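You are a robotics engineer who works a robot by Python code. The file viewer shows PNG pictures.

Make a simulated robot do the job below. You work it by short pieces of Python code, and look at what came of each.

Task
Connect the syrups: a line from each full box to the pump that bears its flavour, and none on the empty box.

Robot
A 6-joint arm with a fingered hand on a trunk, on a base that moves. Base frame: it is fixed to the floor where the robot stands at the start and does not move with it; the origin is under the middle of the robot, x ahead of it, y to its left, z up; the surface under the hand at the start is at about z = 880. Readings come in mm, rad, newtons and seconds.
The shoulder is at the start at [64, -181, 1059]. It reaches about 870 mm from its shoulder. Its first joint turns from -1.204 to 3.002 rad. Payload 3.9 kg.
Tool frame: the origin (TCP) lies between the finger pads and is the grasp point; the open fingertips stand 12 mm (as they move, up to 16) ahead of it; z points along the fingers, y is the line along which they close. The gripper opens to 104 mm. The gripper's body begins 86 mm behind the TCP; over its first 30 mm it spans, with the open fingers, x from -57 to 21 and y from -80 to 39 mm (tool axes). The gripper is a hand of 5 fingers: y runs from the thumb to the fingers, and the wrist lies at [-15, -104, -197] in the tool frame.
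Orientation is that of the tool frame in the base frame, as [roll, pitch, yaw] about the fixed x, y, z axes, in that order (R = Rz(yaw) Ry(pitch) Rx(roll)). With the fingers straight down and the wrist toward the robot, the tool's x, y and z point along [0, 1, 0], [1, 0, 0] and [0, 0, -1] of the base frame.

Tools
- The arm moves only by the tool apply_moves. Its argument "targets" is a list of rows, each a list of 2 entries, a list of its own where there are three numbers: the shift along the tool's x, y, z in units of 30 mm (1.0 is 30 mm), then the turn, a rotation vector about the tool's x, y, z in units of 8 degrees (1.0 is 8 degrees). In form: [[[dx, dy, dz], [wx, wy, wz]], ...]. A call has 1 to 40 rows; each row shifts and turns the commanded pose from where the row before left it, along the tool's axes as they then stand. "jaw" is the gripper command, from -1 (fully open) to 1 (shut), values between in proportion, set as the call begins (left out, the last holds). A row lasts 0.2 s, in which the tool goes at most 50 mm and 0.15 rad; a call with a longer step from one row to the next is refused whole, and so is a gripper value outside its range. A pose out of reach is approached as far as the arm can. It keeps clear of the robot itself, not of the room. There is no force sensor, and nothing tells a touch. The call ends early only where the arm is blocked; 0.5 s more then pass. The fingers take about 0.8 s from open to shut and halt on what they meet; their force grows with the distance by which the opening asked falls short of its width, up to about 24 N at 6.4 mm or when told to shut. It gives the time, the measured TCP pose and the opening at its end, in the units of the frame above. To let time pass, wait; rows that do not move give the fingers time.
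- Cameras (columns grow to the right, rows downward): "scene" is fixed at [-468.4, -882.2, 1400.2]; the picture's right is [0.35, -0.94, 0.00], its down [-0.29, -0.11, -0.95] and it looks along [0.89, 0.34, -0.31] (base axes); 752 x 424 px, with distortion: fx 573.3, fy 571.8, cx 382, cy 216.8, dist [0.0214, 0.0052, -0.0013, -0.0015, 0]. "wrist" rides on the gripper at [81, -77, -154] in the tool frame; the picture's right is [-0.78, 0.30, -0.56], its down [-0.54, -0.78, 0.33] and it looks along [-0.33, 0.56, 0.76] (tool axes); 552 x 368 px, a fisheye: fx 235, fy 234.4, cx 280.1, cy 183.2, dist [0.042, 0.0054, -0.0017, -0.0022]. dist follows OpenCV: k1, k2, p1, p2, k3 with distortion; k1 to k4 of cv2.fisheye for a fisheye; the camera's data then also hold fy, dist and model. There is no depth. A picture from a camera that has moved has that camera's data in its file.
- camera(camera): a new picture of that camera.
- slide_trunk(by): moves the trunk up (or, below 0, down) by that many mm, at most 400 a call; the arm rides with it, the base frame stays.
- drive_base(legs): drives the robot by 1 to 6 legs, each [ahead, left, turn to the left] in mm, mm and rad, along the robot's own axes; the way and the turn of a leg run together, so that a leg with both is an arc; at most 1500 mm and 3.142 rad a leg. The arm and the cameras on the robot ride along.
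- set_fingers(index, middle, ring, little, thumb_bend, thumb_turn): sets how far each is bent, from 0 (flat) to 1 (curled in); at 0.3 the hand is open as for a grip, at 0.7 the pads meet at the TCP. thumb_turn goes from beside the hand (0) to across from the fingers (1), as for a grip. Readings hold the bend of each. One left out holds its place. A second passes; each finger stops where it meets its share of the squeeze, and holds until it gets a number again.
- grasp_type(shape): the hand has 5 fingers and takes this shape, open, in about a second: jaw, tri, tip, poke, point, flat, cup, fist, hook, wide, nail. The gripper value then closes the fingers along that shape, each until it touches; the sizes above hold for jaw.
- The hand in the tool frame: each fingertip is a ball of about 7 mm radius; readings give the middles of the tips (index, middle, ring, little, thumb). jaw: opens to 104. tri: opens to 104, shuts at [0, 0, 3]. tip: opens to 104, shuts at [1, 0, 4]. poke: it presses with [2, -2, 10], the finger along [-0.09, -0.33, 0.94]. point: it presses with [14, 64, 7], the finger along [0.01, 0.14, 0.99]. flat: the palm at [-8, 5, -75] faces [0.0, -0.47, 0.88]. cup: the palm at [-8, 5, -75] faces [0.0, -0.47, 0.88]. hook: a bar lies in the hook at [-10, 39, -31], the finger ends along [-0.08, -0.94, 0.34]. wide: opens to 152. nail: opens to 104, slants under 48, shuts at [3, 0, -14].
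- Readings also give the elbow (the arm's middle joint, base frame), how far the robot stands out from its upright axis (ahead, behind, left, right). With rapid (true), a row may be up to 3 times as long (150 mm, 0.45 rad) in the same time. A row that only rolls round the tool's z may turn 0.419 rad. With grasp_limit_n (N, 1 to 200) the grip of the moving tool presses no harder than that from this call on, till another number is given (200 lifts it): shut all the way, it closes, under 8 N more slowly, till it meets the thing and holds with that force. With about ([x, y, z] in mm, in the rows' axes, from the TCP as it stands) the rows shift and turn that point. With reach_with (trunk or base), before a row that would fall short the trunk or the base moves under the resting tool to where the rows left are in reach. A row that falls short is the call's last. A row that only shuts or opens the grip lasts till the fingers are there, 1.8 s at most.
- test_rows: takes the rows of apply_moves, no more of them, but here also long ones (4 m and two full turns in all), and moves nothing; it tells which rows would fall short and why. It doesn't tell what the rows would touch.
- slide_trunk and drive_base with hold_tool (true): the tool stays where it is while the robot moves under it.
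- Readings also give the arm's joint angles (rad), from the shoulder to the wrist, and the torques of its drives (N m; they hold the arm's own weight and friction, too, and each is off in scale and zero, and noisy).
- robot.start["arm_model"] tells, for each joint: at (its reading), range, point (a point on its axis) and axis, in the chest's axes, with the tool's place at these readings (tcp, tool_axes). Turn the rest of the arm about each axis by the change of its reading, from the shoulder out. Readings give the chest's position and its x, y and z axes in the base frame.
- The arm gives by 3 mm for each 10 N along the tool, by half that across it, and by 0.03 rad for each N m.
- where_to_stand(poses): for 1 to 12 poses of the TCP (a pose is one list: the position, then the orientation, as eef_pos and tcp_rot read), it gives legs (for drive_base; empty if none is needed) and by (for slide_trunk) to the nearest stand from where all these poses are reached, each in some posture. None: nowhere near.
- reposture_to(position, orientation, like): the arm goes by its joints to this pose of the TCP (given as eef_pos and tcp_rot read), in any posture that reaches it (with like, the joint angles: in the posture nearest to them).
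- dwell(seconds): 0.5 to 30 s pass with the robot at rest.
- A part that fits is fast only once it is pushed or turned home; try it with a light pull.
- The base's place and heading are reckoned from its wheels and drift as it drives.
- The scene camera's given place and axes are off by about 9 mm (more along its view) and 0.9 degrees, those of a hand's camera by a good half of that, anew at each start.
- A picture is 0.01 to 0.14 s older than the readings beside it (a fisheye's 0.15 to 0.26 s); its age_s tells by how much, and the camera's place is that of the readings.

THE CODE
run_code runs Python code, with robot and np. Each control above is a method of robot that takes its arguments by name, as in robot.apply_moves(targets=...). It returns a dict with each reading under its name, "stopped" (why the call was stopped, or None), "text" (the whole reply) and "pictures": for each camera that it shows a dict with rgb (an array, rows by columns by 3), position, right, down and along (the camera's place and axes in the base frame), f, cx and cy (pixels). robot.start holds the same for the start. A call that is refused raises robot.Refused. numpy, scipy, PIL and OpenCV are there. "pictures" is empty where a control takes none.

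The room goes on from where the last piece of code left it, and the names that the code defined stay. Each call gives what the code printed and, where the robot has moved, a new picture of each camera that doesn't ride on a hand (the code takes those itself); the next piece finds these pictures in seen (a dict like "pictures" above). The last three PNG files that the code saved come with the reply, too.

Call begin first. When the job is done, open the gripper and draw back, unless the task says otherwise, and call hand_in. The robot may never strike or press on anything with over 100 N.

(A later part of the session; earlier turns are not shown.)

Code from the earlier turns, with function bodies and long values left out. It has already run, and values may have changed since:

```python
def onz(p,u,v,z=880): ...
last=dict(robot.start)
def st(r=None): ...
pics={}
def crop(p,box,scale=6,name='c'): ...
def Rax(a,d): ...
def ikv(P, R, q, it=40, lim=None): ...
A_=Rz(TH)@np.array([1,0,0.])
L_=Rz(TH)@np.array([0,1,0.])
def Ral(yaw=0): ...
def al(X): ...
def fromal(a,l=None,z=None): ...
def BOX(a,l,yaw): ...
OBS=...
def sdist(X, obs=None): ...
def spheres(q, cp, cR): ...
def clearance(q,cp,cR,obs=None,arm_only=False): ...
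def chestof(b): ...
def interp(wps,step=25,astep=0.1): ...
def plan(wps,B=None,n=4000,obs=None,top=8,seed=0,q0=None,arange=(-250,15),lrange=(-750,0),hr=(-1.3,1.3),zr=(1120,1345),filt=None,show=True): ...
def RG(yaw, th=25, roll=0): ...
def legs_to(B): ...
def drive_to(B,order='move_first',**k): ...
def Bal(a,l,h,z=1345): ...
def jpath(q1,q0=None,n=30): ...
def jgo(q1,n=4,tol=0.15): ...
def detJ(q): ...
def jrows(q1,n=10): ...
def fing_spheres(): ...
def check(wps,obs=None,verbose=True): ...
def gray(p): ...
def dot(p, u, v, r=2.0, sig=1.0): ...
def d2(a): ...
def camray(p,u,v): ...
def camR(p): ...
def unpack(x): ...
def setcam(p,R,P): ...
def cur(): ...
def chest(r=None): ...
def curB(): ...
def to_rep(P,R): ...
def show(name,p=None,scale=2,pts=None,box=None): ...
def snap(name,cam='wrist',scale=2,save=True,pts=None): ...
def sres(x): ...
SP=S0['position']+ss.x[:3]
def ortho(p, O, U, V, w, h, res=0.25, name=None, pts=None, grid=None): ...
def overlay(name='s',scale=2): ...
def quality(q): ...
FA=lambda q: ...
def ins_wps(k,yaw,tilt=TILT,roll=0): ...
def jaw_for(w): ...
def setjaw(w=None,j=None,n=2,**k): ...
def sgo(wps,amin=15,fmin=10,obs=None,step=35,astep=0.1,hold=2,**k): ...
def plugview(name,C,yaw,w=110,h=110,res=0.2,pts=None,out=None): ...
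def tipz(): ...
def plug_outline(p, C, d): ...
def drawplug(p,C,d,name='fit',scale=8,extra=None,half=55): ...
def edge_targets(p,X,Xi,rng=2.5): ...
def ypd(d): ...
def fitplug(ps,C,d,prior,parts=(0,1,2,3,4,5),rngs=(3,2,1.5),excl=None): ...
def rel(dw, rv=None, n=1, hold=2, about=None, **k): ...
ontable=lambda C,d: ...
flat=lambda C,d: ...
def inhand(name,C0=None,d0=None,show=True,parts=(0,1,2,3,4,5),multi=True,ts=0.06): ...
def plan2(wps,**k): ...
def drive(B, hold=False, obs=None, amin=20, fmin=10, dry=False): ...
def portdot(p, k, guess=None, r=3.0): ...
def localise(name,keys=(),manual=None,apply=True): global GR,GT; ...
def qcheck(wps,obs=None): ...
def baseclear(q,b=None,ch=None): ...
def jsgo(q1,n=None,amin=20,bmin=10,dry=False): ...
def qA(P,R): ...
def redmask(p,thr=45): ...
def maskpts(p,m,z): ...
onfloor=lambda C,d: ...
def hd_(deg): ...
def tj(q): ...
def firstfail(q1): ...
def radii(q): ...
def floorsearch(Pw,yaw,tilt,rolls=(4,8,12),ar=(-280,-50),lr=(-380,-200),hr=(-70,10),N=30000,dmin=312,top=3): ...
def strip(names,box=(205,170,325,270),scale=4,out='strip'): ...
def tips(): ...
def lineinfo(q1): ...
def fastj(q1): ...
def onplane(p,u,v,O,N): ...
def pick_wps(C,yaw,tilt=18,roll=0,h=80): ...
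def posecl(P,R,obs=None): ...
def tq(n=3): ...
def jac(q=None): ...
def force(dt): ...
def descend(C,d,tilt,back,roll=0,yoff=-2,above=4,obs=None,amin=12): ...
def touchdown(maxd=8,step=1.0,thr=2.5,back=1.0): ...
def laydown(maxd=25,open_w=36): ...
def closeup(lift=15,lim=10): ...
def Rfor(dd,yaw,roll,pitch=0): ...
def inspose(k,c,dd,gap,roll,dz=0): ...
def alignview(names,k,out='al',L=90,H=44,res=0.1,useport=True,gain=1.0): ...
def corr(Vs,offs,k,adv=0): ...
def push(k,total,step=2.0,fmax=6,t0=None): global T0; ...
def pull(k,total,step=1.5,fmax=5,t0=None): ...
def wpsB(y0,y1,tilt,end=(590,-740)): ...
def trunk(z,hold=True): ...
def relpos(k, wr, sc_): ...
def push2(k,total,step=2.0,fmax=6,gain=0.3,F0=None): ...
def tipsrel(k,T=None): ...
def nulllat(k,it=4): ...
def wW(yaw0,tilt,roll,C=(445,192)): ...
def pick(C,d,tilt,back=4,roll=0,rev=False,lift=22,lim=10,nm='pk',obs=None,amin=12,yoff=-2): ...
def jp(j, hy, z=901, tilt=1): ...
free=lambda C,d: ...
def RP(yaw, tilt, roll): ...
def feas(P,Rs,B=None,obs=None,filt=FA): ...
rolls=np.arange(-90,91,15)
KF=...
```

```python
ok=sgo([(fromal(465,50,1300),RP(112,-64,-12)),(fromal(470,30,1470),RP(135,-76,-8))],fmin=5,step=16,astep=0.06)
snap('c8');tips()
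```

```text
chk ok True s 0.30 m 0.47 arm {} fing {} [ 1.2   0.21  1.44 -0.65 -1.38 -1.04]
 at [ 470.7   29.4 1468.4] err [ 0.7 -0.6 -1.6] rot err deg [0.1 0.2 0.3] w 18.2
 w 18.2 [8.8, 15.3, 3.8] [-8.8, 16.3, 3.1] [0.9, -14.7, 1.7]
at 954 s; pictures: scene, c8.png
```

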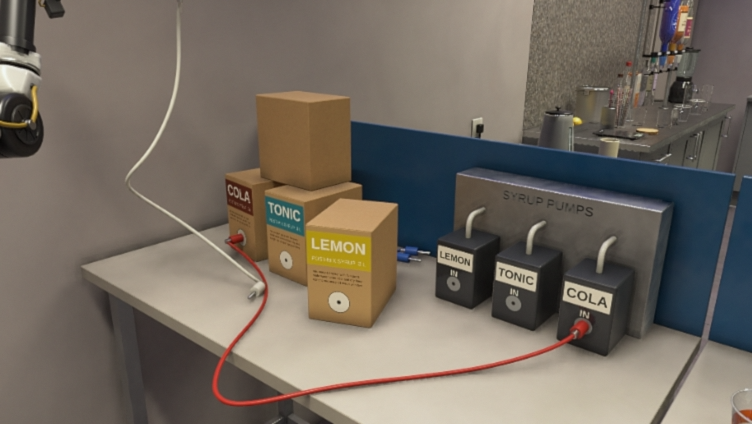

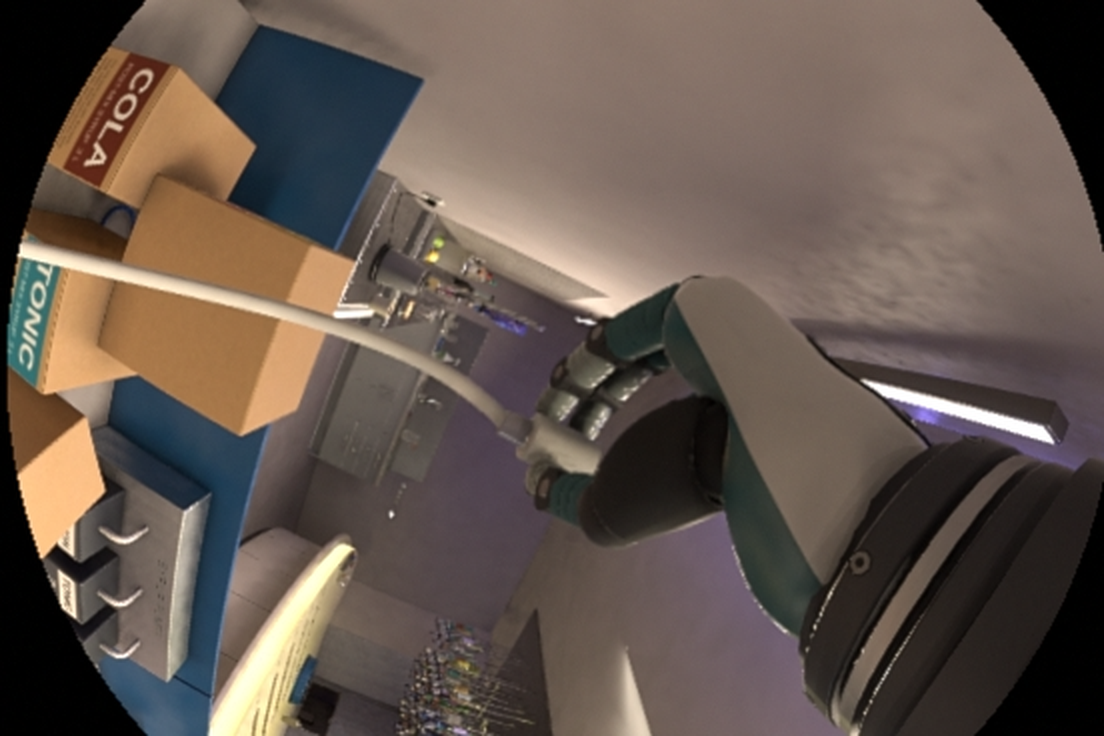

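```python
tg=[(fromal(450,-90,1500),RP(155,-80,5)),(fromal(430,-200,1500),RP(170,-80,20))]
check(tg)
ok=sgo(tg,fmin=5,step=16,astep=0.06)
snap('s_a','scene');tips()
```

```text
IK FAIL at [ 432.5 -186.3 1500. ] [ 0.77  1.24  0.    2.09  0.41 -1.65 -0.75]
 chk ok False s 0.00 m 0.31 arm {} fing {} [ 0.72  1.3   2.08  0.41 -1.58 -0.69]
 IK FAIL at [ 432.5 -186.3 1500. ] [ 0.77  1.24  0.    2.09  0.41 -1.65 -0.75]
 chk ok False s 0.00 m 0.31 arm {} fing {} [ 0.72  1.3   2.08  0.41 -1.58 -0.69]
NOT MOVED
 w 18.2 [8.8, 15.3, 3.8] [-8.8, 16.3, 3.1] [0.9, -14.7, 1.7]
at 954 s; pictures: s_a.png
```

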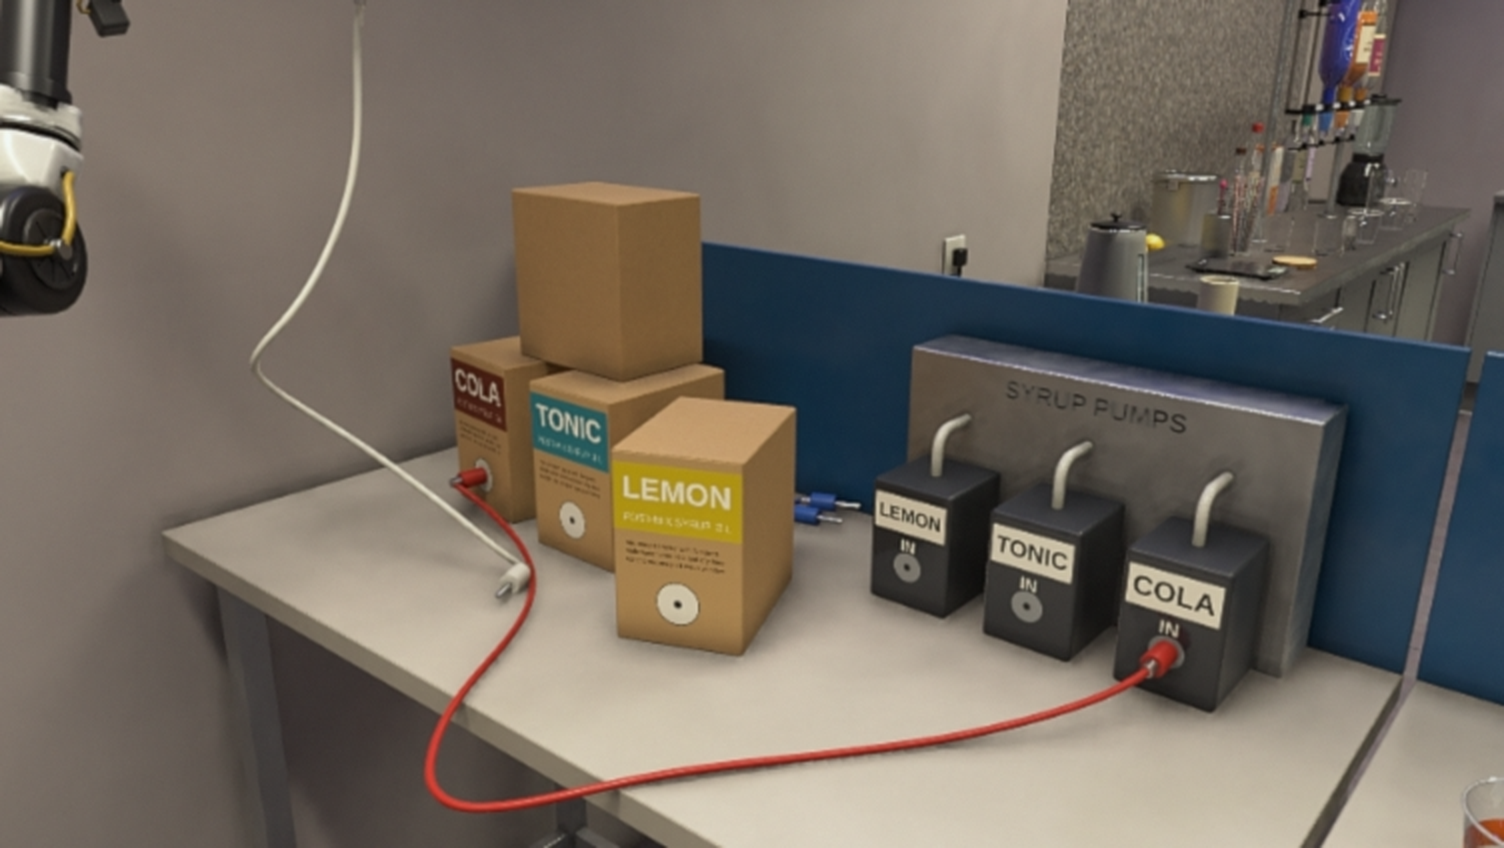

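```python
import inspect
print(OBS)
st()
```

```text
{'table': (array([ 618.5, -838. ,  862. ]), array([ 288.5, 1162. ,   22. ]), 0), 'part': (array([ 918.5, -838. ,  992.5]), array([  11.5, 1162. ,  192.5]), 0), 'wall': (array([ 500. ,  417.5, 1500. ]), array([1500. ,   82.5, 1500. ]), 0), 'cola': (array([695.,  77., 975.]), array([85., 60., 95.]), -7.1), 'tonic': (array([671., -97., 975.]), array([85., 60., 95.]), 0), 'lemon': (array([ 595., -287.,  975.]), array([85., 60., 95.]), 24), 'empty': (array([ 712.,  -33., 1168.]), array([86., 61., 95.]), 90), 'pumps': (array([ 774.5, -563.5,  946. ]), array([ 50.5, 172.5,  66. ]), 0), 'tubes': (array([ 795. , -567.5,  977.5]), array([ 30. , 142.5,  97.5]), 0), 'plate': (array([ 848.5, -572.5, 1005. ]), array([ 36.5, 202.5, 125. ]), 0), 'floor': (array([  0.,   0., -50.]), array([3000., 3000.,   50.]), 0), 'rear': (array([-1025., -1300.,   450.]), array([ 375., 1700.,  450.]), 0), 'cups': (array([  545., -1220.,   933.]), array([205., 282.,  51.]), 0), 'legR': (array([ 367.5, -872.5,  425. ]), array([ 32.5,  72.5, 425. ]), 0), 'apron': (array([ 628.5, -838. ,  815. ]), array([ 278.5, 1162. ,   35. ]), 0), 'ceil': (array([   0.,    0., 2450.]), array([3000., 3000.,   50.]), 0)}
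t 953.5 pos [455.8, -145.7, 1468.4] rot [3.003, 1.323, 1.987] w 18.2 stop None 
  q [1.192, 0.211, 0.0, 1.447, -0.637, -1.389, -1.037] tau [15.61, 1.14, -0.16, 5.95, -0.74, 0.72, 0.03] elbow [121.9, -50.9, 1252.4]
at 954 s; pictures: none, as the robot has not moved
```

```python
print(len(src) if 'src' in globals() else None)
import dis
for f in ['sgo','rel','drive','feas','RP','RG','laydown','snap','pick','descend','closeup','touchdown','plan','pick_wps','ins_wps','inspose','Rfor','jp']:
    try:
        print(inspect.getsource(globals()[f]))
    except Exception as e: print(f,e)
s=snap('s0','scene',2)
w=snap('w0','wrist',2)
```

```text
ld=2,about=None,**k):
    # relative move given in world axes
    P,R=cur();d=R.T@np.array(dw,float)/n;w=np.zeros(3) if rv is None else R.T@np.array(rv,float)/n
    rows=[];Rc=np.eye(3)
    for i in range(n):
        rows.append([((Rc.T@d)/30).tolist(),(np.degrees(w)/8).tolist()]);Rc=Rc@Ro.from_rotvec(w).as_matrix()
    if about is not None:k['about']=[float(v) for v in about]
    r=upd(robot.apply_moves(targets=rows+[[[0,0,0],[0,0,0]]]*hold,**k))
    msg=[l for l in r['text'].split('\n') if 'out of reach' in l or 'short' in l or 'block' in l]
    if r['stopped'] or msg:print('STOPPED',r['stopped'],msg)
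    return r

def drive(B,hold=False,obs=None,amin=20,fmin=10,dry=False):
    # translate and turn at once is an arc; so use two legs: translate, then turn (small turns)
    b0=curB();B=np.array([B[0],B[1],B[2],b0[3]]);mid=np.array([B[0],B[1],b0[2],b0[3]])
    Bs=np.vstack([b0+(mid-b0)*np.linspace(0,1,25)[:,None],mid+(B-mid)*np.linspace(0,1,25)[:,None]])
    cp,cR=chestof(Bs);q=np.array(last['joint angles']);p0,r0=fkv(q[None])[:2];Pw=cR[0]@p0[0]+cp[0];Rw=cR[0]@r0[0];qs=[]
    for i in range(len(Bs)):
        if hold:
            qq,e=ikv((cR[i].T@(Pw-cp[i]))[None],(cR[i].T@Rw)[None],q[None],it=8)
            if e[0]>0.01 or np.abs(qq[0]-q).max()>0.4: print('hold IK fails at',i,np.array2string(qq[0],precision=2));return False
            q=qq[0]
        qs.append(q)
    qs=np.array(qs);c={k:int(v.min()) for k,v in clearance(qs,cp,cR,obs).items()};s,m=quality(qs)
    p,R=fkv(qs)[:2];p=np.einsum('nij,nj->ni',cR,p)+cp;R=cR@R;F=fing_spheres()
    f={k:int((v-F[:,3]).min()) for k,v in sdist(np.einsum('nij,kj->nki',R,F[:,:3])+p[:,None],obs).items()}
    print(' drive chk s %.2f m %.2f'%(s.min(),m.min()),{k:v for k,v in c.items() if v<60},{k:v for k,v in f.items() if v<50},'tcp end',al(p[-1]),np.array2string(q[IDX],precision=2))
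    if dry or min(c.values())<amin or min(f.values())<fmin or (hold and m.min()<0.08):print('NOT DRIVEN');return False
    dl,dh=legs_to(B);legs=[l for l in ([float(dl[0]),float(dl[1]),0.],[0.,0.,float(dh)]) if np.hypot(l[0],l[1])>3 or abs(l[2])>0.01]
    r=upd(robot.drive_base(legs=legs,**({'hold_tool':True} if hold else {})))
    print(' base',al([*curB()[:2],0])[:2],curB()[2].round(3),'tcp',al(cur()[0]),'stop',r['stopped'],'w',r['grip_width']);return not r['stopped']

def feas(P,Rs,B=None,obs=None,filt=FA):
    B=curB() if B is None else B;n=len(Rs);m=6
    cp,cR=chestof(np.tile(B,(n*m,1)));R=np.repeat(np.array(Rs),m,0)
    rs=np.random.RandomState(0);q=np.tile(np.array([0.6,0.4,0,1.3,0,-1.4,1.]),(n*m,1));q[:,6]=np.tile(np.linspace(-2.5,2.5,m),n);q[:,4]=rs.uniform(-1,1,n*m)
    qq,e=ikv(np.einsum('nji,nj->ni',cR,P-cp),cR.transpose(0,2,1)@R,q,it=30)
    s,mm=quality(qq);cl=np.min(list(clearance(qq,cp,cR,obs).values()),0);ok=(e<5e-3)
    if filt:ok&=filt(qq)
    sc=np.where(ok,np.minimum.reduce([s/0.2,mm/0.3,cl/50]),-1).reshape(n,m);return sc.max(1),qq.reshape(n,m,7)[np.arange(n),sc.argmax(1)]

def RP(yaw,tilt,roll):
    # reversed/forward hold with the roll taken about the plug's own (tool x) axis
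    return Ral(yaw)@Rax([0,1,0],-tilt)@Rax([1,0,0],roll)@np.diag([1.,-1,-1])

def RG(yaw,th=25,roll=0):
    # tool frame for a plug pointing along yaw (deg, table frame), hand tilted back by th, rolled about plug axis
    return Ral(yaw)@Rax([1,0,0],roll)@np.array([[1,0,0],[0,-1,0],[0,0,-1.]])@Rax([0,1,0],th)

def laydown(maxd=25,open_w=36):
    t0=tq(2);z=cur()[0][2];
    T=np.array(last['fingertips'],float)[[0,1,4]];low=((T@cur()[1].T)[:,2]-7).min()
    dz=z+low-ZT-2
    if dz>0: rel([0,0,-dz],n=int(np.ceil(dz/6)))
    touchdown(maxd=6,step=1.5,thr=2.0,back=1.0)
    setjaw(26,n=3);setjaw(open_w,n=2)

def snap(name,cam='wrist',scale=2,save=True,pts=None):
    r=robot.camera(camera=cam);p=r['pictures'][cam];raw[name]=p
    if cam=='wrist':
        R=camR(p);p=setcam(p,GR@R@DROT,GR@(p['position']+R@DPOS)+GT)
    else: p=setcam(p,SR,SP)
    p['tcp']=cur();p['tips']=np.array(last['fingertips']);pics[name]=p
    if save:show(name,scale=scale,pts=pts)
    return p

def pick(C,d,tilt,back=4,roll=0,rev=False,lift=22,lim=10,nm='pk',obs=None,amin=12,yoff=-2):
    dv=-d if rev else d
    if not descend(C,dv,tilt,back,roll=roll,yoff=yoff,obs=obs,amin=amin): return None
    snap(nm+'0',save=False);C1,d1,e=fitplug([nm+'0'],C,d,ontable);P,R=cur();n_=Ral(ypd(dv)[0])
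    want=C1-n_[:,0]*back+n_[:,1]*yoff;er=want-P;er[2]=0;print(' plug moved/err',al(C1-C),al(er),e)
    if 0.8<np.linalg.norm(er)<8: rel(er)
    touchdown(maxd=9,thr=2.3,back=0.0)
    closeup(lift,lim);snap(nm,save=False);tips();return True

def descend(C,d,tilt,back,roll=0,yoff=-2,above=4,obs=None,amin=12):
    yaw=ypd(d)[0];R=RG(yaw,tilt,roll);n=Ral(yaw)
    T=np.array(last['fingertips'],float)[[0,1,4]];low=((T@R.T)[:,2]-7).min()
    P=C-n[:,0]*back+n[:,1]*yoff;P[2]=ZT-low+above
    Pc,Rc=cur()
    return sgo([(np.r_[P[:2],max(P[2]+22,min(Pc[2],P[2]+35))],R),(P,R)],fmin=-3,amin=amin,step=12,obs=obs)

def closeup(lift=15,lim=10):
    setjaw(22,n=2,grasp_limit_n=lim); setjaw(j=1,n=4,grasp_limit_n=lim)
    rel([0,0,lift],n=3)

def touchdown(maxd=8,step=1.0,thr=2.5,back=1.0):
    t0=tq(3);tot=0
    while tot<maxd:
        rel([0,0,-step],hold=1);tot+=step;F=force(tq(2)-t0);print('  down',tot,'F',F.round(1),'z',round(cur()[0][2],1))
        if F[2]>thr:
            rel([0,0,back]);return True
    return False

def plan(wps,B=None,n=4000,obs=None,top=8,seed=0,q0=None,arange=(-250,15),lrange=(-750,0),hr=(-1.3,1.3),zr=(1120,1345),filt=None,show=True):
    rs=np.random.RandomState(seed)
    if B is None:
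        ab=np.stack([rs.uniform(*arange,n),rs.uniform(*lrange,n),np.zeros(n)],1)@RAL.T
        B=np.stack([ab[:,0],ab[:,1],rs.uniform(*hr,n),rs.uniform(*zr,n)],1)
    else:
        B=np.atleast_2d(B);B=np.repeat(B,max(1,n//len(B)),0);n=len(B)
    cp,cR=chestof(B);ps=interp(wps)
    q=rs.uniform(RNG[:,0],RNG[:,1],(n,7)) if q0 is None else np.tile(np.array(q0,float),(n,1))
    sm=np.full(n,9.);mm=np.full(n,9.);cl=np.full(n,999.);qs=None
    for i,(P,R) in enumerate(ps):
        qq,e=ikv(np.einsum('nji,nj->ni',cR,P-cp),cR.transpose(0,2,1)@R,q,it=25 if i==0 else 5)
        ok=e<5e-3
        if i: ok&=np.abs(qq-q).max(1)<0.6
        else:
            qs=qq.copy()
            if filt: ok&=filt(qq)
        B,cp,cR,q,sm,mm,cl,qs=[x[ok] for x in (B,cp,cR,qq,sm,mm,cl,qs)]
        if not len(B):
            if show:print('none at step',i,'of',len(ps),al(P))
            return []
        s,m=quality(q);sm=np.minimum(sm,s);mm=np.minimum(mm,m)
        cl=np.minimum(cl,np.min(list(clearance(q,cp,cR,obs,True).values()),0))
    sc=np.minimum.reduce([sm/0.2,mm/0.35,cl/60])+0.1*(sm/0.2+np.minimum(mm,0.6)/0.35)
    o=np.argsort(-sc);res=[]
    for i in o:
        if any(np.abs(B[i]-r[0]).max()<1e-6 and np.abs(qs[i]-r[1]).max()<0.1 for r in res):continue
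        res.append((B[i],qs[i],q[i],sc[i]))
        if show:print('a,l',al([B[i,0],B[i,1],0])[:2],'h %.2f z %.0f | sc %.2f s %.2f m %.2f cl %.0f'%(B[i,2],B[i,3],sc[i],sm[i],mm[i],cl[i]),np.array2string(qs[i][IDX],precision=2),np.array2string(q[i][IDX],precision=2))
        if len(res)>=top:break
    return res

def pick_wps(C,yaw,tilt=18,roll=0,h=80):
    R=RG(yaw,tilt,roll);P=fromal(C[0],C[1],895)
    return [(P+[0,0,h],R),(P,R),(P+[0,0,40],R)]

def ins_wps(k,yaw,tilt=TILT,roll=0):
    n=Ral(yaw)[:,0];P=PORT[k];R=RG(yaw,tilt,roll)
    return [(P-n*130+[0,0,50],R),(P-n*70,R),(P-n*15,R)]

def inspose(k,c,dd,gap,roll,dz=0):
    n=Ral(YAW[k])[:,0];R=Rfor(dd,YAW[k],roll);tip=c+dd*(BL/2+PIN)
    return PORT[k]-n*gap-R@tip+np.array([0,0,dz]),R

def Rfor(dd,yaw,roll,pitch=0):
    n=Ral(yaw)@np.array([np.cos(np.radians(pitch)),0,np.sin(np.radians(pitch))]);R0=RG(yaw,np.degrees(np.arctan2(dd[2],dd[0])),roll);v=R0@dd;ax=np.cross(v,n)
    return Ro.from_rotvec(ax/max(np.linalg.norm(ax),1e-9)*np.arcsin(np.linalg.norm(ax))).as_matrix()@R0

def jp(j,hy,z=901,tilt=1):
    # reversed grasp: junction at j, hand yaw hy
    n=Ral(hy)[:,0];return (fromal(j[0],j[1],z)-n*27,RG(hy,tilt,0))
at 954 s; pictures: s0.png, w0.png
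```

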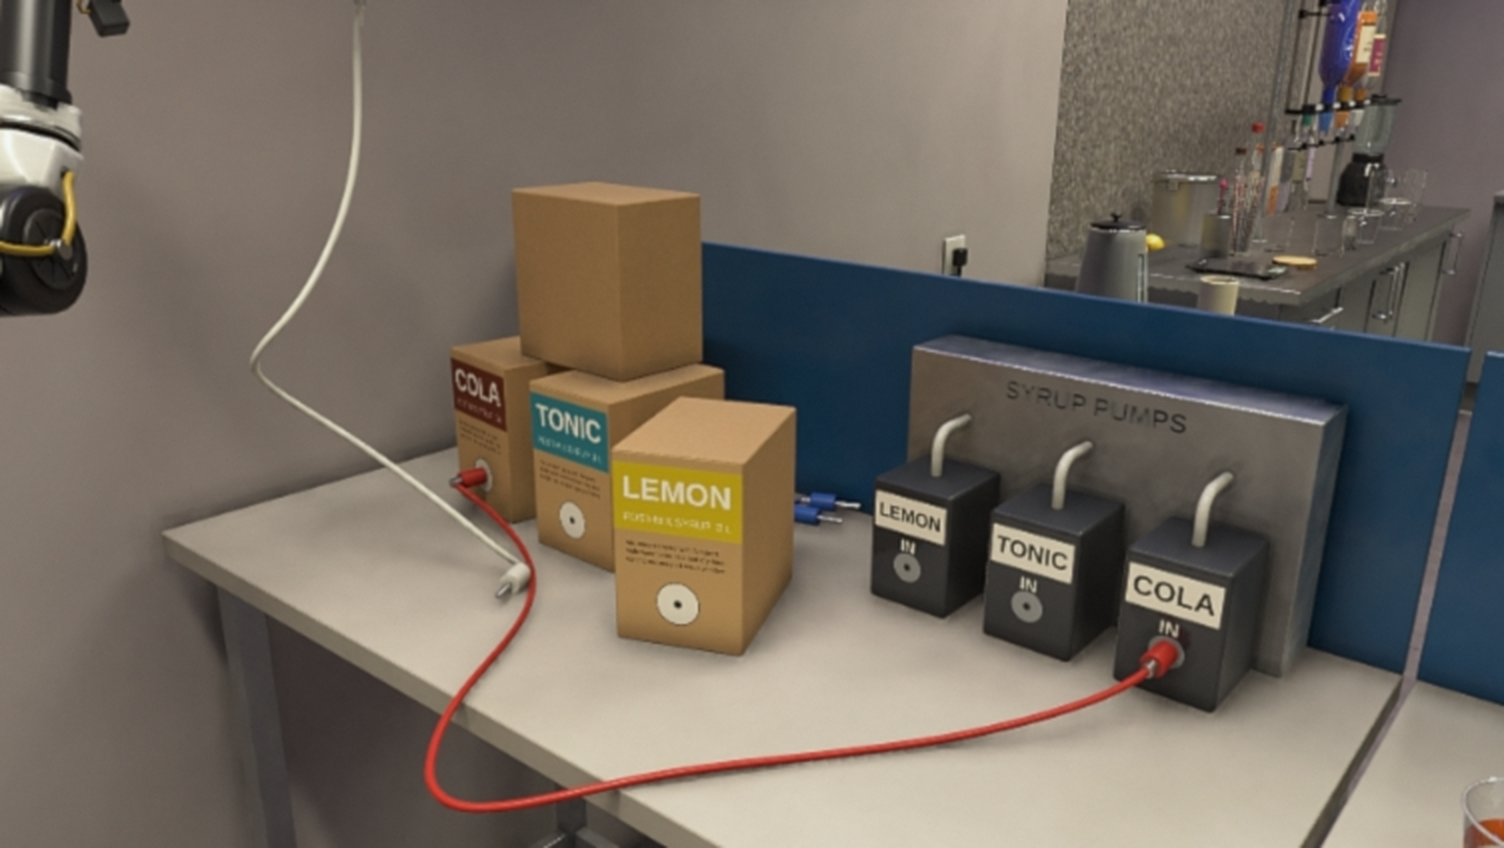

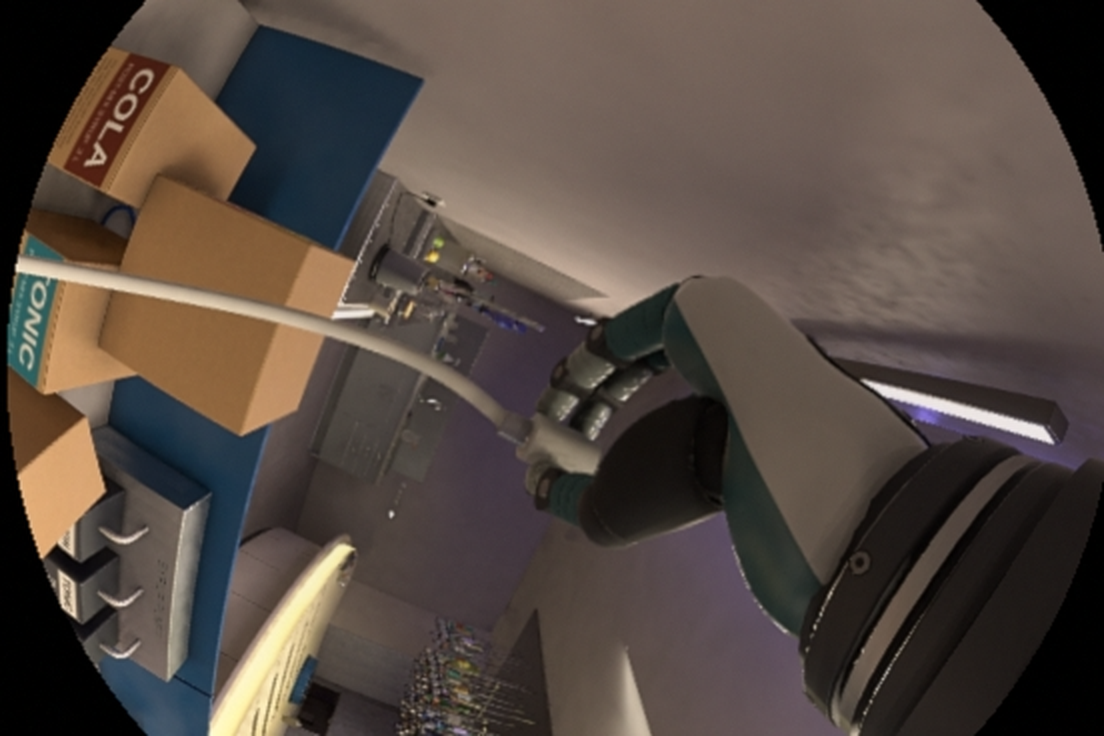

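```python
def top(name,a0=550,l0=-330,w=1150,h=700,z=886,res=1.0,pts=None,out='top'):
    return ortho(name,fromal(a0,l0,z),-L_,-A_,w,h,res=res,name=out,grid=100,pts=pts)
top('s0',a0=500,l0=-300);
for uv in [(430,780),(480,806),(600,788),(750,762),(900,744),(1050,716),(1140,680),(510,585),(525,570)]:
    print(uv,al(onz(pics['s0'],uv[0]/2,uv[1]/2,887)))
```

```text
(430, 780) [ 240.8 -332.2  887. ]
(480, 806) [ 245.7 -385.9  887. ]
(600, 788) [ 316.4 -434.8  887. ]
(750, 762) [ 414.2 -496.7  887. ]
(900, 744) [ 511.  -570.1  887. ]
(1050, 716) [ 627.8 -640.7  887. ]
(1140, 680) [ 734.5 -673.2  887. ]
(510, 585) [ 490.2 -107.1  887. ]
(525, 570) [523.6 -89.5 887. ]
at 954 s; pictures: top.png
```

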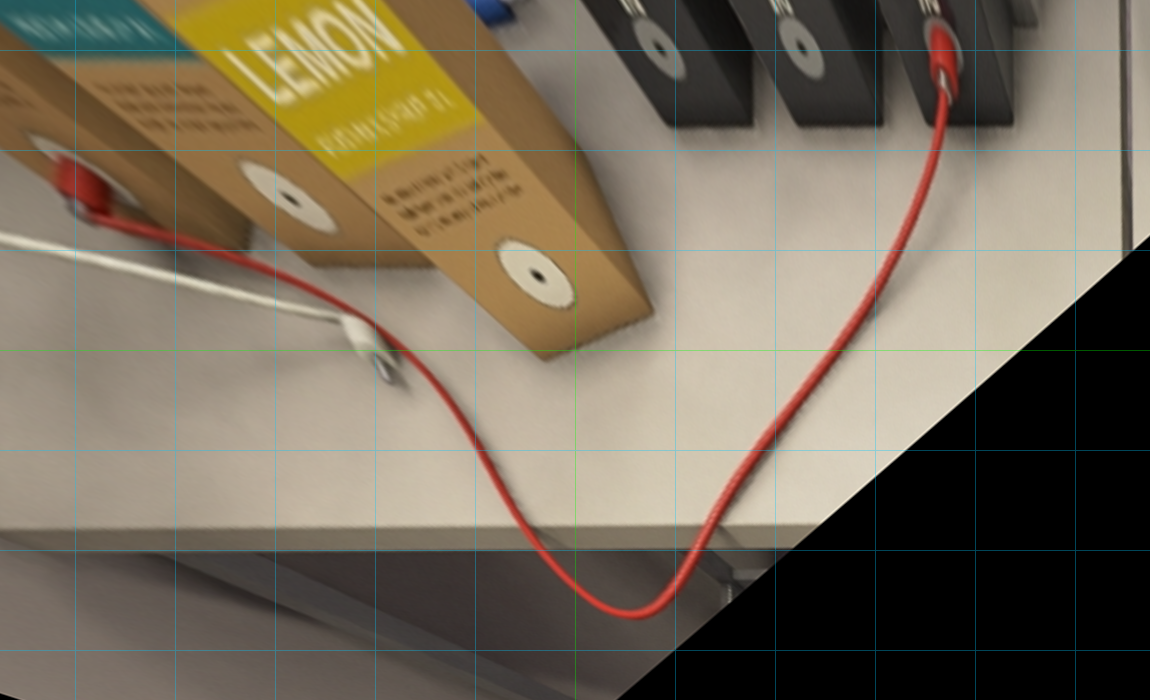

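```python
W=[cur(),(fromal(400,-100,1450),RP(150,-70,0)),(fromal(400,-230,1400),RP(150,-70,0)),(fromal(440,-380,1250),RP(150,-60,0)),(fromal(520,-480,1080),RP(145,-30,0)),(fromal(600,-530,905),RP(145,0,0))]
print(curB(),al([*curB()[:2],0]))
print('all');r=plan2(W,arange=(-290,15),lrange=(-750,-10),n=5000)
print('0-3');r=plan2(W[:4],arange=(-290,15),lrange=(-750,-10),n=5000)
print('2-5');r=plan2(W[2:],arange=(-290,15),lrange=(-750,-10),n=5000)
print('3-5');r=plan2(W[3:],arange=(-290,15),lrange=(-750,-10),n=5000)
```

```text
[-286.3    1.4    0.5 1348. ] [-271.1  -91.9    0. ]
all
none
0-3
a,l [-290.  -10.] h 0.05 z 1242 | sc 0.79 s 0.14 m 0.23 cl 220 [ 1.65 -0.17  0.86 -0.57 -1.18 -1.04] [ 0.71  1.16  1.65  0.94 -1.15 -1.  ]
a,l [-290.   -10.1] h 0.03 z 1273 | sc 0.71 s 0.18 m 0.20 cl 220 [ 1.55 -0.2   0.91 -0.59 -1.15 -1.03] [ 0.66  1.09  1.64  0.89 -1.11 -1.02]
a,l [-290.  -127.7] h 0.17 z 1232 | sc 0.66 s 0.11 m 0.19 cl 220 [ 1.86 -0.21  0.37 -0.78 -1.04 -0.72] [ 0.66  1.15  1.86  0.75 -1.28 -0.73]
2-5
a,l [-197.  -683.5] h 0.79 z 1262 | sc 1.01 s 0.18 m 0.29 cl 135 [ 1.57 -0.11  0.66 -1.05 -1.36 -0.54] [ 0.53  0.91  0.99  0.96 -1.07 -0.33]
a,l [-195.9 -665.2] h 0.80 z 1276 | sc 1.01 s 0.17 m 0.29 cl 136 [ 1.46 -0.1   0.84 -1.03 -1.4  -0.62] [ 0.44  0.95  1.01  1.04 -1.02 -0.33]
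a,l [-165.1 -682.9] h 0.84 z 1322 | sc 0.98 s 0.19 m 0.28 cl 136 [ 1.32 -0.12  0.93 -1.09 -1.41 -0.58] [ 0.24  0.94  1.11  1.03 -0.89 -0.2 ]
3-5
a,l [-140.3 -731.9] h 0.86 z 1345 | sc 1.35 s 0.22 m 0.40 cl 129 [ 0.78  0.03  1.59 -0.85 -1.51 -0.6 ] [ 0.28  0.83  1.11  0.87 -0.89 -0.13]
a,l [-167.1 -676. ] h 0.78 z 1317 | sc 1.20 s 0.20 m 0.35 cl 136 [ 0.81  0.06  1.68 -0.76 -1.56 -0.73] [ 0.37  0.86  1.07  0.96 -0.96 -0.28]
a,l [-186. -701.] h 0.71 z 1250 | sc 1.15 s 0.20 m 0.33 cl 120 [ 1.07 -0.03  1.46 -0.78 -1.54 -0.77] [ 0.69  0.76  0.99  0.8  -1.15 -0.34]
at 954 s; pictures: none, as the robot has not moved
```

```python
sgo([(fromal(400,10,1455),RP(145,-74,-4))],step=15,astep=0.04)
drive(Bal(-265,-200,0.536))
s=snap('s1','scene',2)
```

```text
chk ok True s 0.41 m 0.38 arm {} fing {} [ 1.09  0.18  1.81 -0.55 -1.63 -1.19]
 at [ 399.4    9.9 1456. ] err [-0.6 -0.1  1. ] rot err deg [ 0.1  0.3 -0.3] w 18.8
 drive chk s 0.43 m 0.38 {} {} tcp end [ 402.9 -102.8 1460.2] [ 1.1   0.18  1.8  -0.56 -1.63 -1.19]
 base [-262.2 -202.7] 0.541 tcp [ 404.2 -100.7 1456.4] stop None w 19.0
at 958 s; pictures: scene, s1.png
```

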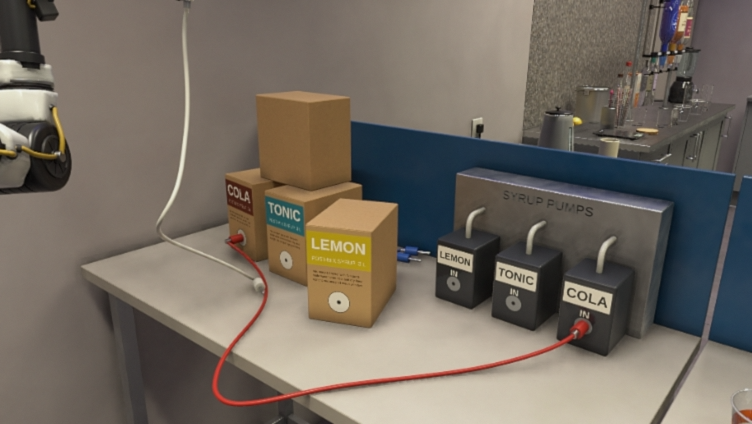

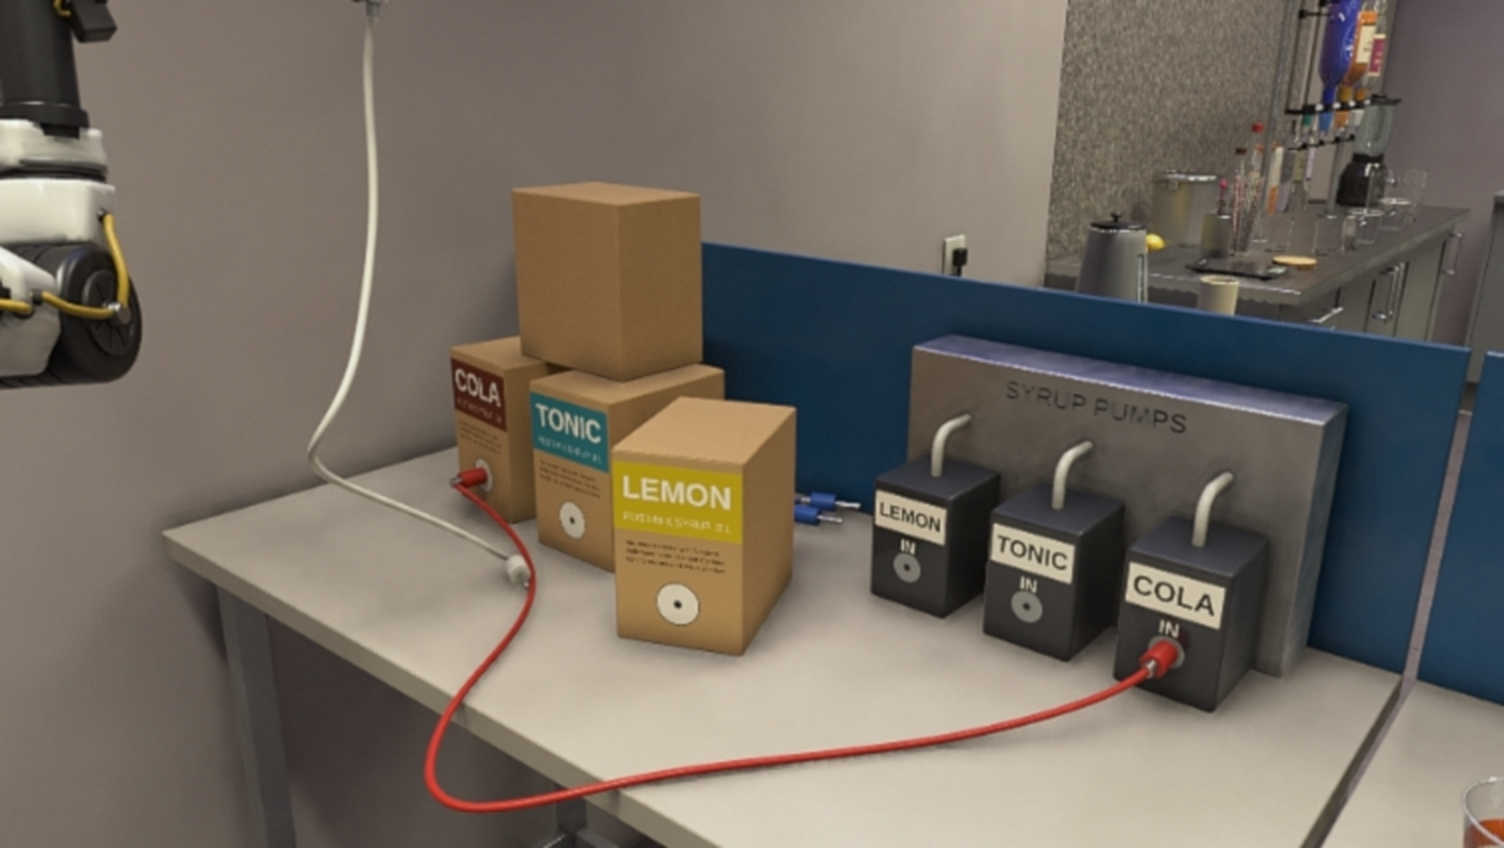

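```python
sgo([(fromal(385,-120,1430),RP(150,-72,0))],step=15,astep=0.04)
drive(Bal(-262,-320,0.541))
s=snap('s2','scene',2)
```

```text
chk ok True s 0.38 m 0.28 arm {} fing {} [ 1.01  0.22  1.95 -0.49 -1.73 -1.2 ]
 at [ 386.2 -120.4 1429.6] err [ 1.2 -0.4 -0.4] rot err deg [ 0.2 -0.   0.1] w 19.1
 drive chk s 0.38 m 0.28 {} {} tcp end [ 385.8 -238.  1434.5] [ 1.01  0.22  1.96 -0.49 -1.73 -1.19]
 base [-264.4 -320.8] 0.535 tcp [ 387.4 -240.4 1430.4] stop None w 19.5
at 962 s; pictures: scene, s2.png
```

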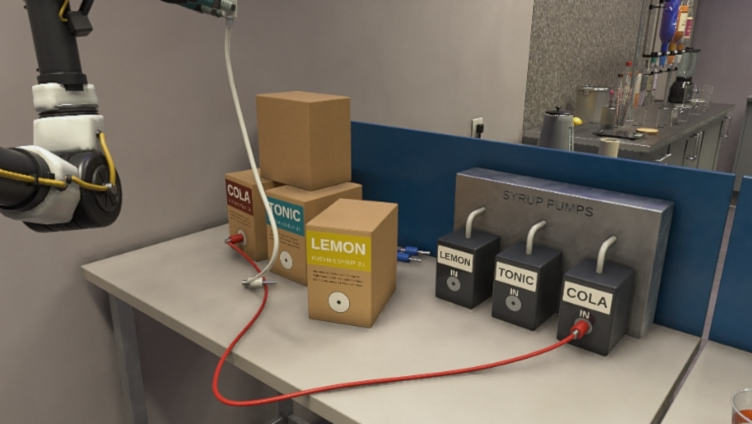

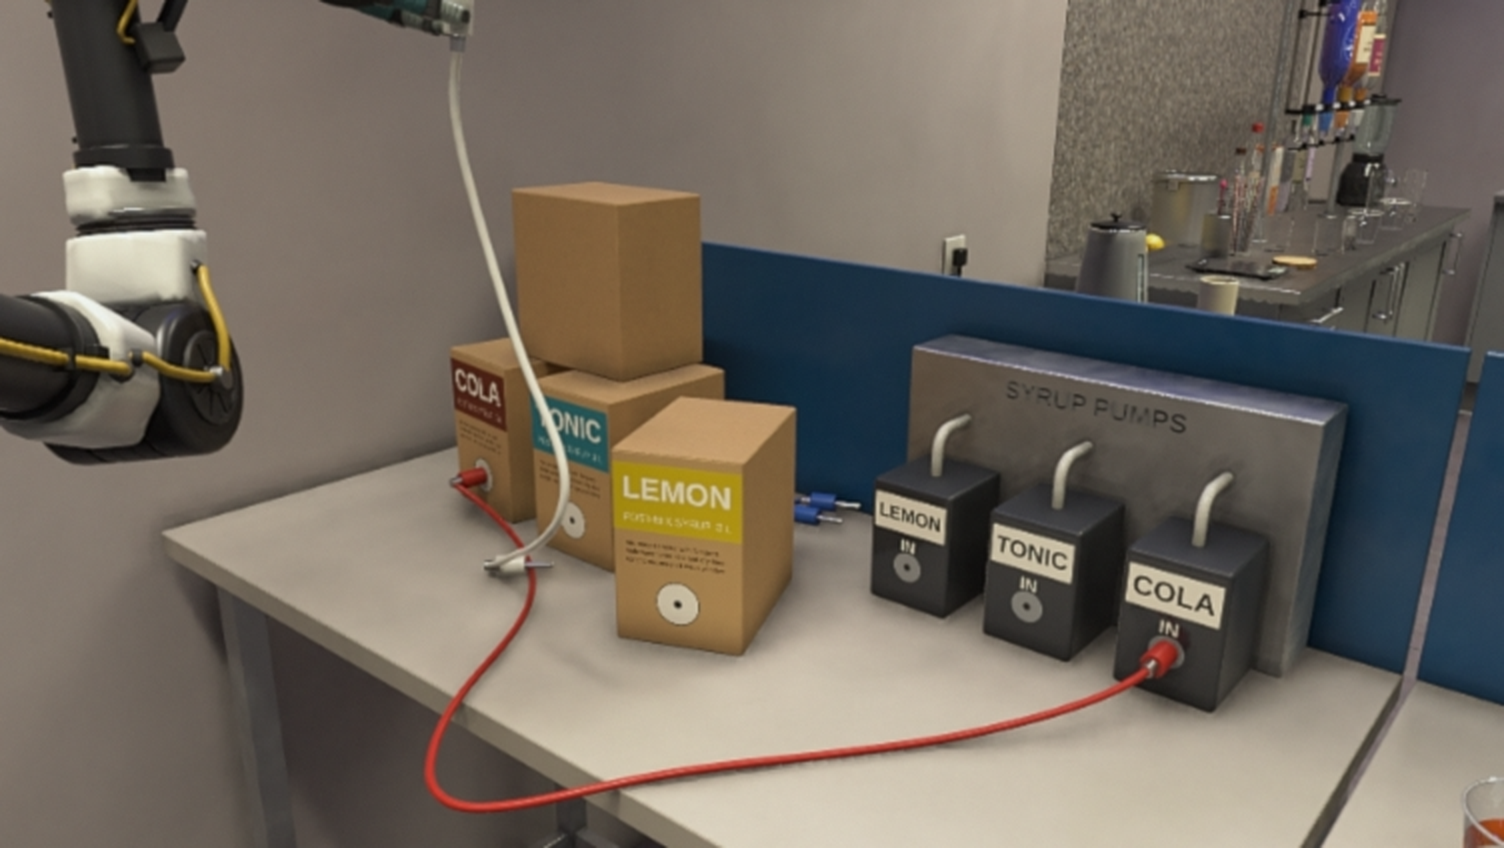

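```python
w=snap('w1','wrist',2);tips()
crop(pics['s2'],(180,0,280,60),10,'c1')
crop(pics['s2'],(220,250,320,310),10,'c2')
```

```text
w 19.5 [8.9, 15.6, 3.3] [-9.1, 15.4, 3.2] [0.3, -15.4, 1.9]
at 962 s; pictures: w1.png, c1.png, c2.png
```

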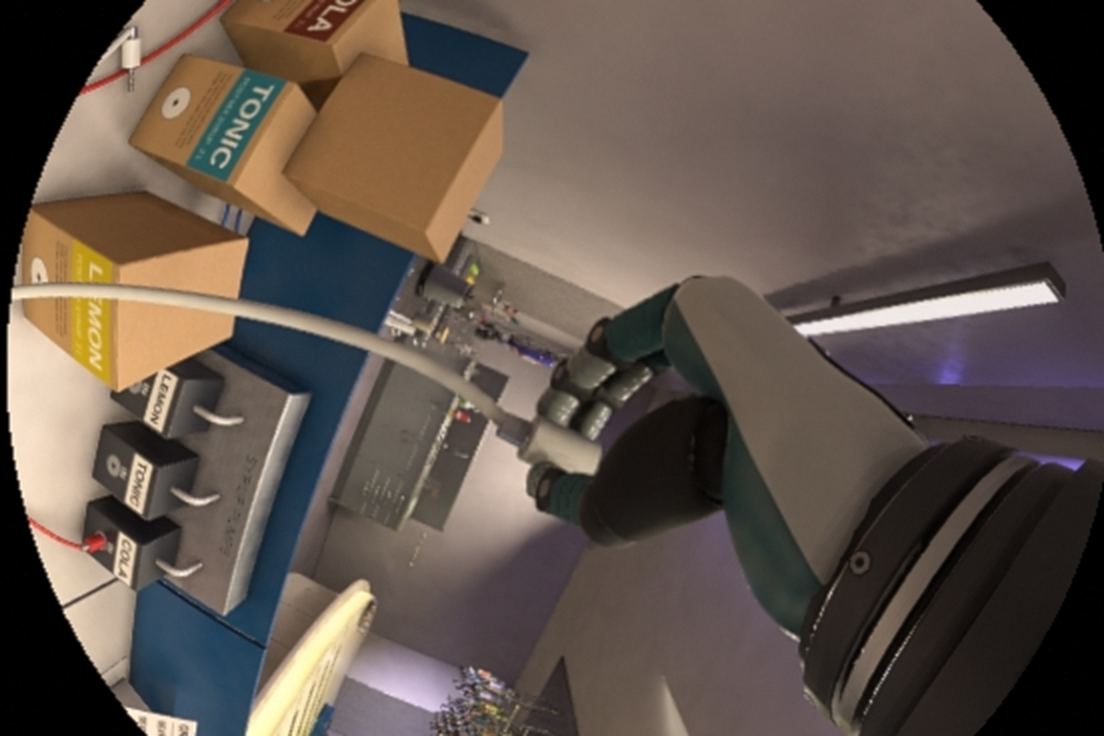

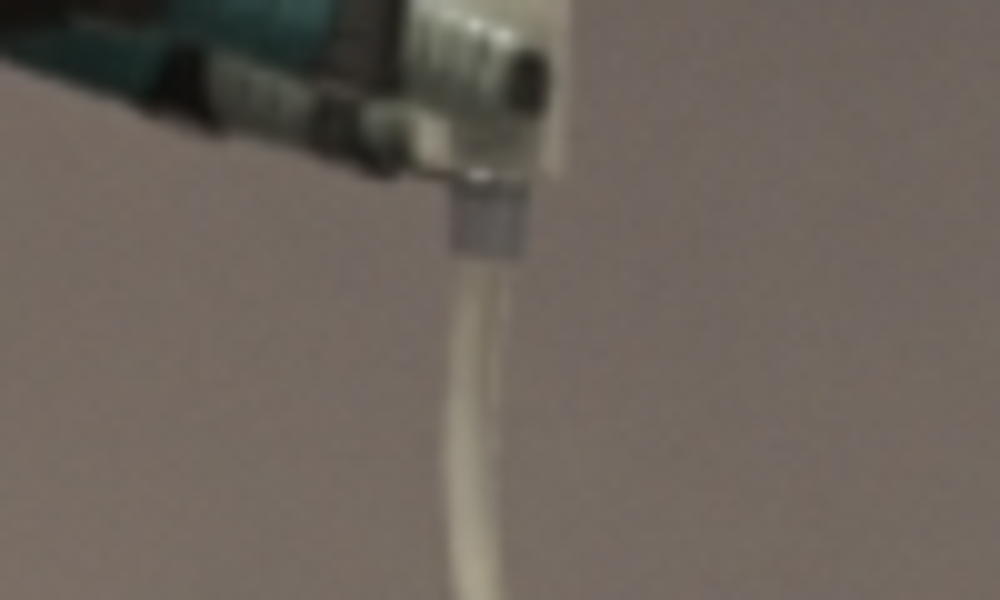

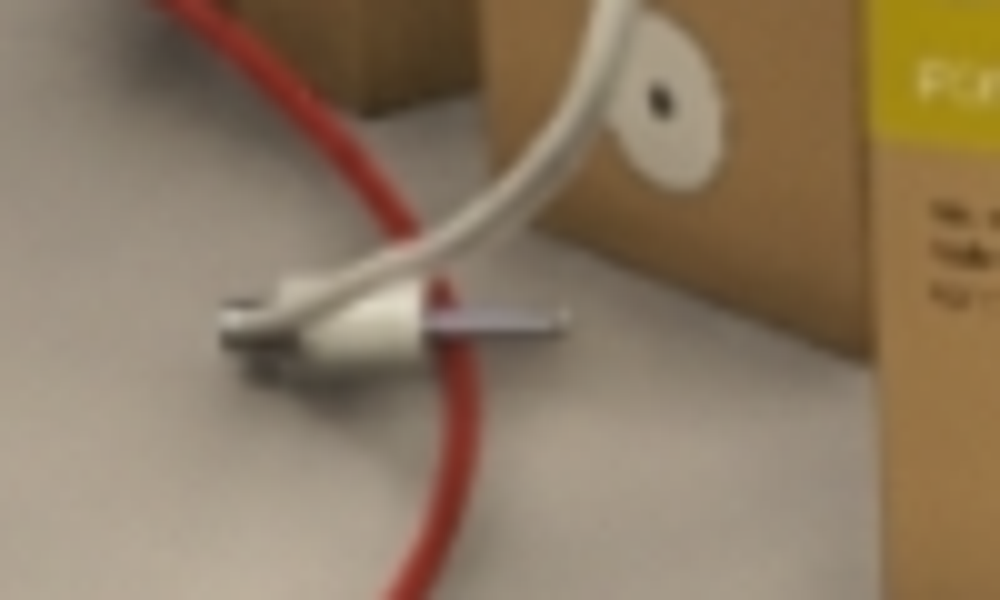

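```python
W=[cur(),(fromal(430,-380,1280),RP(150,-55,0)),(fromal(520,-480,1080),RP(150,-25,0)),(fromal(600,-530,905),RP(145,0,0))]
print('all');r=plan2(W,arange=(-290,15),lrange=(-750,-10),n=5000)
print('1-3');r=plan2(W[1:],arange=(-290,15),lrange=(-750,-10),n=5000)
print('0-1 here');r=plan(W[:2],B=curB(),n=1,q0=last['joint angles'])
print('all here');r=plan(W,B=curB(),n=1,q0=last['joint angles'])
```

```text
all
a,l [-166.2 -741.1] h 0.88 z 1308 | sc 1.00 s 0.19 m 0.29 cl 125 [ 1.55 -0.11  0.55 -1.15 -1.37 -0.42] [ 0.38  0.88  1.04  0.91 -0.95 -0.18]
a,l [-188.  -717.6] h 0.90 z 1303 | sc 0.90 s 0.16 m 0.26 cl 136 [ 1.49 -0.05  0.72 -1.1  -1.38 -0.54] [ 0.37  0.95  0.97  1.03 -0.93 -0.26]
a,l [-206.3 -684.9] h 0.76 z 1259 | sc 0.89 s 0.15 m 0.26 cl 136 [ 1.64 -0.14  0.59 -1.06 -1.35 -0.56] [ 0.69  0.83  0.86  0.88 -1.1  -0.43]
1-3
a,l [-139.7 -750. ] h 0.82 z 1345 | sc 1.24 s 0.22 m 0.36 cl 131 [ 0.92 -0.04  1.49 -0.84 -1.56 -0.6 ] [ 0.43  0.73  1.02  0.77 -0.93 -0.2 ]
a,l [-145.4 -694.7] h 0.74 z 1328 | sc 1.09 s 0.24 m 0.31 cl 134 [ 0.91 -0.09  1.62 -0.82 -1.61 -0.73] [ 0.42  0.74  1.1   0.82 -0.99 -0.25]
a,l [-168.7 -651.4] h 0.69 z 1334 | sc 1.09 s 0.19 m 0.32 cl 136 [ 0.87 -0.04  1.7  -0.73 -1.62 -0.78] [ 0.52  0.74  0.92  0.88 -0.98 -0.44]
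0-1 here
none at step 7 of 10 [ 420.5 -349.  1313.4]
all here
none at step 7 of 28 [ 420.5 -349.  1313.4]
at 962 s; pictures: none, as the robot has not moved
```

```python
print(al(SP), last.get('stands out'), [k for k in last.keys()])
print('all');r=plan2(W,arange=(-290,15),lrange=(-600,-10),n=5000)
print('1-3');r=plan2(W[1:],arange=(-290,15),lrange=(-600,-10),n=5000)
print('2-3');r=plan2(W[2:],arange=(-290,15),lrange=(-600,-10),n=5000)
```

```text
[-166.8 -990.5 1398.5] [534.0, 326.0, 284.0, 464.0] ['stopped', 'text', 'time', 'eef_pos', 'tcp_rot', 'grip_width', 'shape', 'bend', 'fingertips', 'joint angles', 'joint torques', 'elbow', 'trunk travel left (down, up)', 'robot x, y, heading', 'stands out', 'chest position', 'chest axes', 'pictures']
all
a,l [-218.6 -600. ] h 0.62 z 1244 | sc 0.68 s 0.13 m 0.20 cl 136 [ 1.56 -0.2   0.93 -0.98 -1.43 -0.8 ] [ 0.83  0.8   0.76  0.89 -1.17 -0.6 ]
a,l [-200.3 -594.6] h 0.69 z 1288 | sc 0.66 s 0.15 m 0.19 cl 136 [ 1.37 -0.18  1.15 -1.02 -1.46 -0.85] [ 0.53  0.89  0.91  1.04 -1.05 -0.52]
1-3
a,l [-169.6 -593. ] h 0.59 z 1330 | sc 0.97 s 0.18 m 0.28 cl 136 [ 0.84 -0.08  1.82 -0.69 -1.66 -0.88] [ 0.55  0.73  0.92  0.92 -1.03 -0.53]
a,l [-178.1 -585.6] h 0.65 z 1345 | sc 0.93 s 0.16 m 0.27 cl 136 [ 0.78  0.05  1.88 -0.61 -1.69 -0.83] [ 0.5   0.79  0.85  1.01 -0.97 -0.58]
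a,l [-191.4 -600. ] h 0.51 z 1265 | sc 0.88 s 0.16 m 0.25 cl 136 [ 1.08 -0.14  1.63 -0.68 -1.66 -0.92] [ 0.83  0.63  0.81  0.77 -1.17 -0.59]
2-3
a,l [-112.2 -536.8] h 0.44 z 1345 | sc 1.63 s 0.28 m 0.48 cl 136 [ 0.3   0.53  2.    0.32 -1.53 -0.27] [ 0.39  0.65  1.21  0.88 -1.08 -0.47]
a,l [ -99.2 -471.5] h 0.29 z 1345 | sc 1.60 s 0.27 m 0.47 cl 136 [ 0.3   0.49  2.03  0.38 -1.54 -0.38] [ 0.46  0.59  1.17  0.89 -1.14 -0.61]
a,l [ -96.6 -480.5] h 0.31 z 1345 | sc 1.59 s 0.27 m 0.46 cl 136 [ 0.29  0.5   2.05  0.37 -1.54 -0.35] [ 0.42  0.61  1.21  0.89 -1.13 -0.57]
at 962 s; pictures: none, as the robot has not moved
```

```python
ok=drive(Bal(-225,-430,0.56),hold=True)
if ok: ok=sgo([(fromal(390,-245,1340),RP(150,-60,0))],step=15,astep=0.04)
s=snap('s3','scene',1)
if ok: ok=drive(Bal(-180,-570,0.56))
s=snap('s4','scene',2)
```

```text
drive chk s 0.38 m 0.25 {} {} tcp end [ 384.1 -243.7 1435.2] [ 1.07 -0.12  1.75 -0.84 -1.56 -1.17]
 base [-227.  -434.8] 0.568 tcp [ 387.4 -244.3 1430. ] stop None w 17.5
 chk ok True s 0.45 m 0.28 arm {} fing {} [ 0.92 -0.06  1.83 -0.7  -1.66 -1.  ]
 at [ 389.9 -244.8 1341.2] err [-0.1  0.2  1.2] rot err deg [-0.1  0.1 -0.1] w 17.5
 drive chk s 0.45 m 0.34 {} {} tcp end [ 432.5 -387.5 1345.7] [ 0.92 -0.06  1.82 -0.7  -1.66 -0.99]
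 base [-179.3 -571.5] 0.564 tcp [ 437.  -386.8 1339.4] stop None w 17.5
at 970 s; pictures: scene, s3.png, s4.png
```

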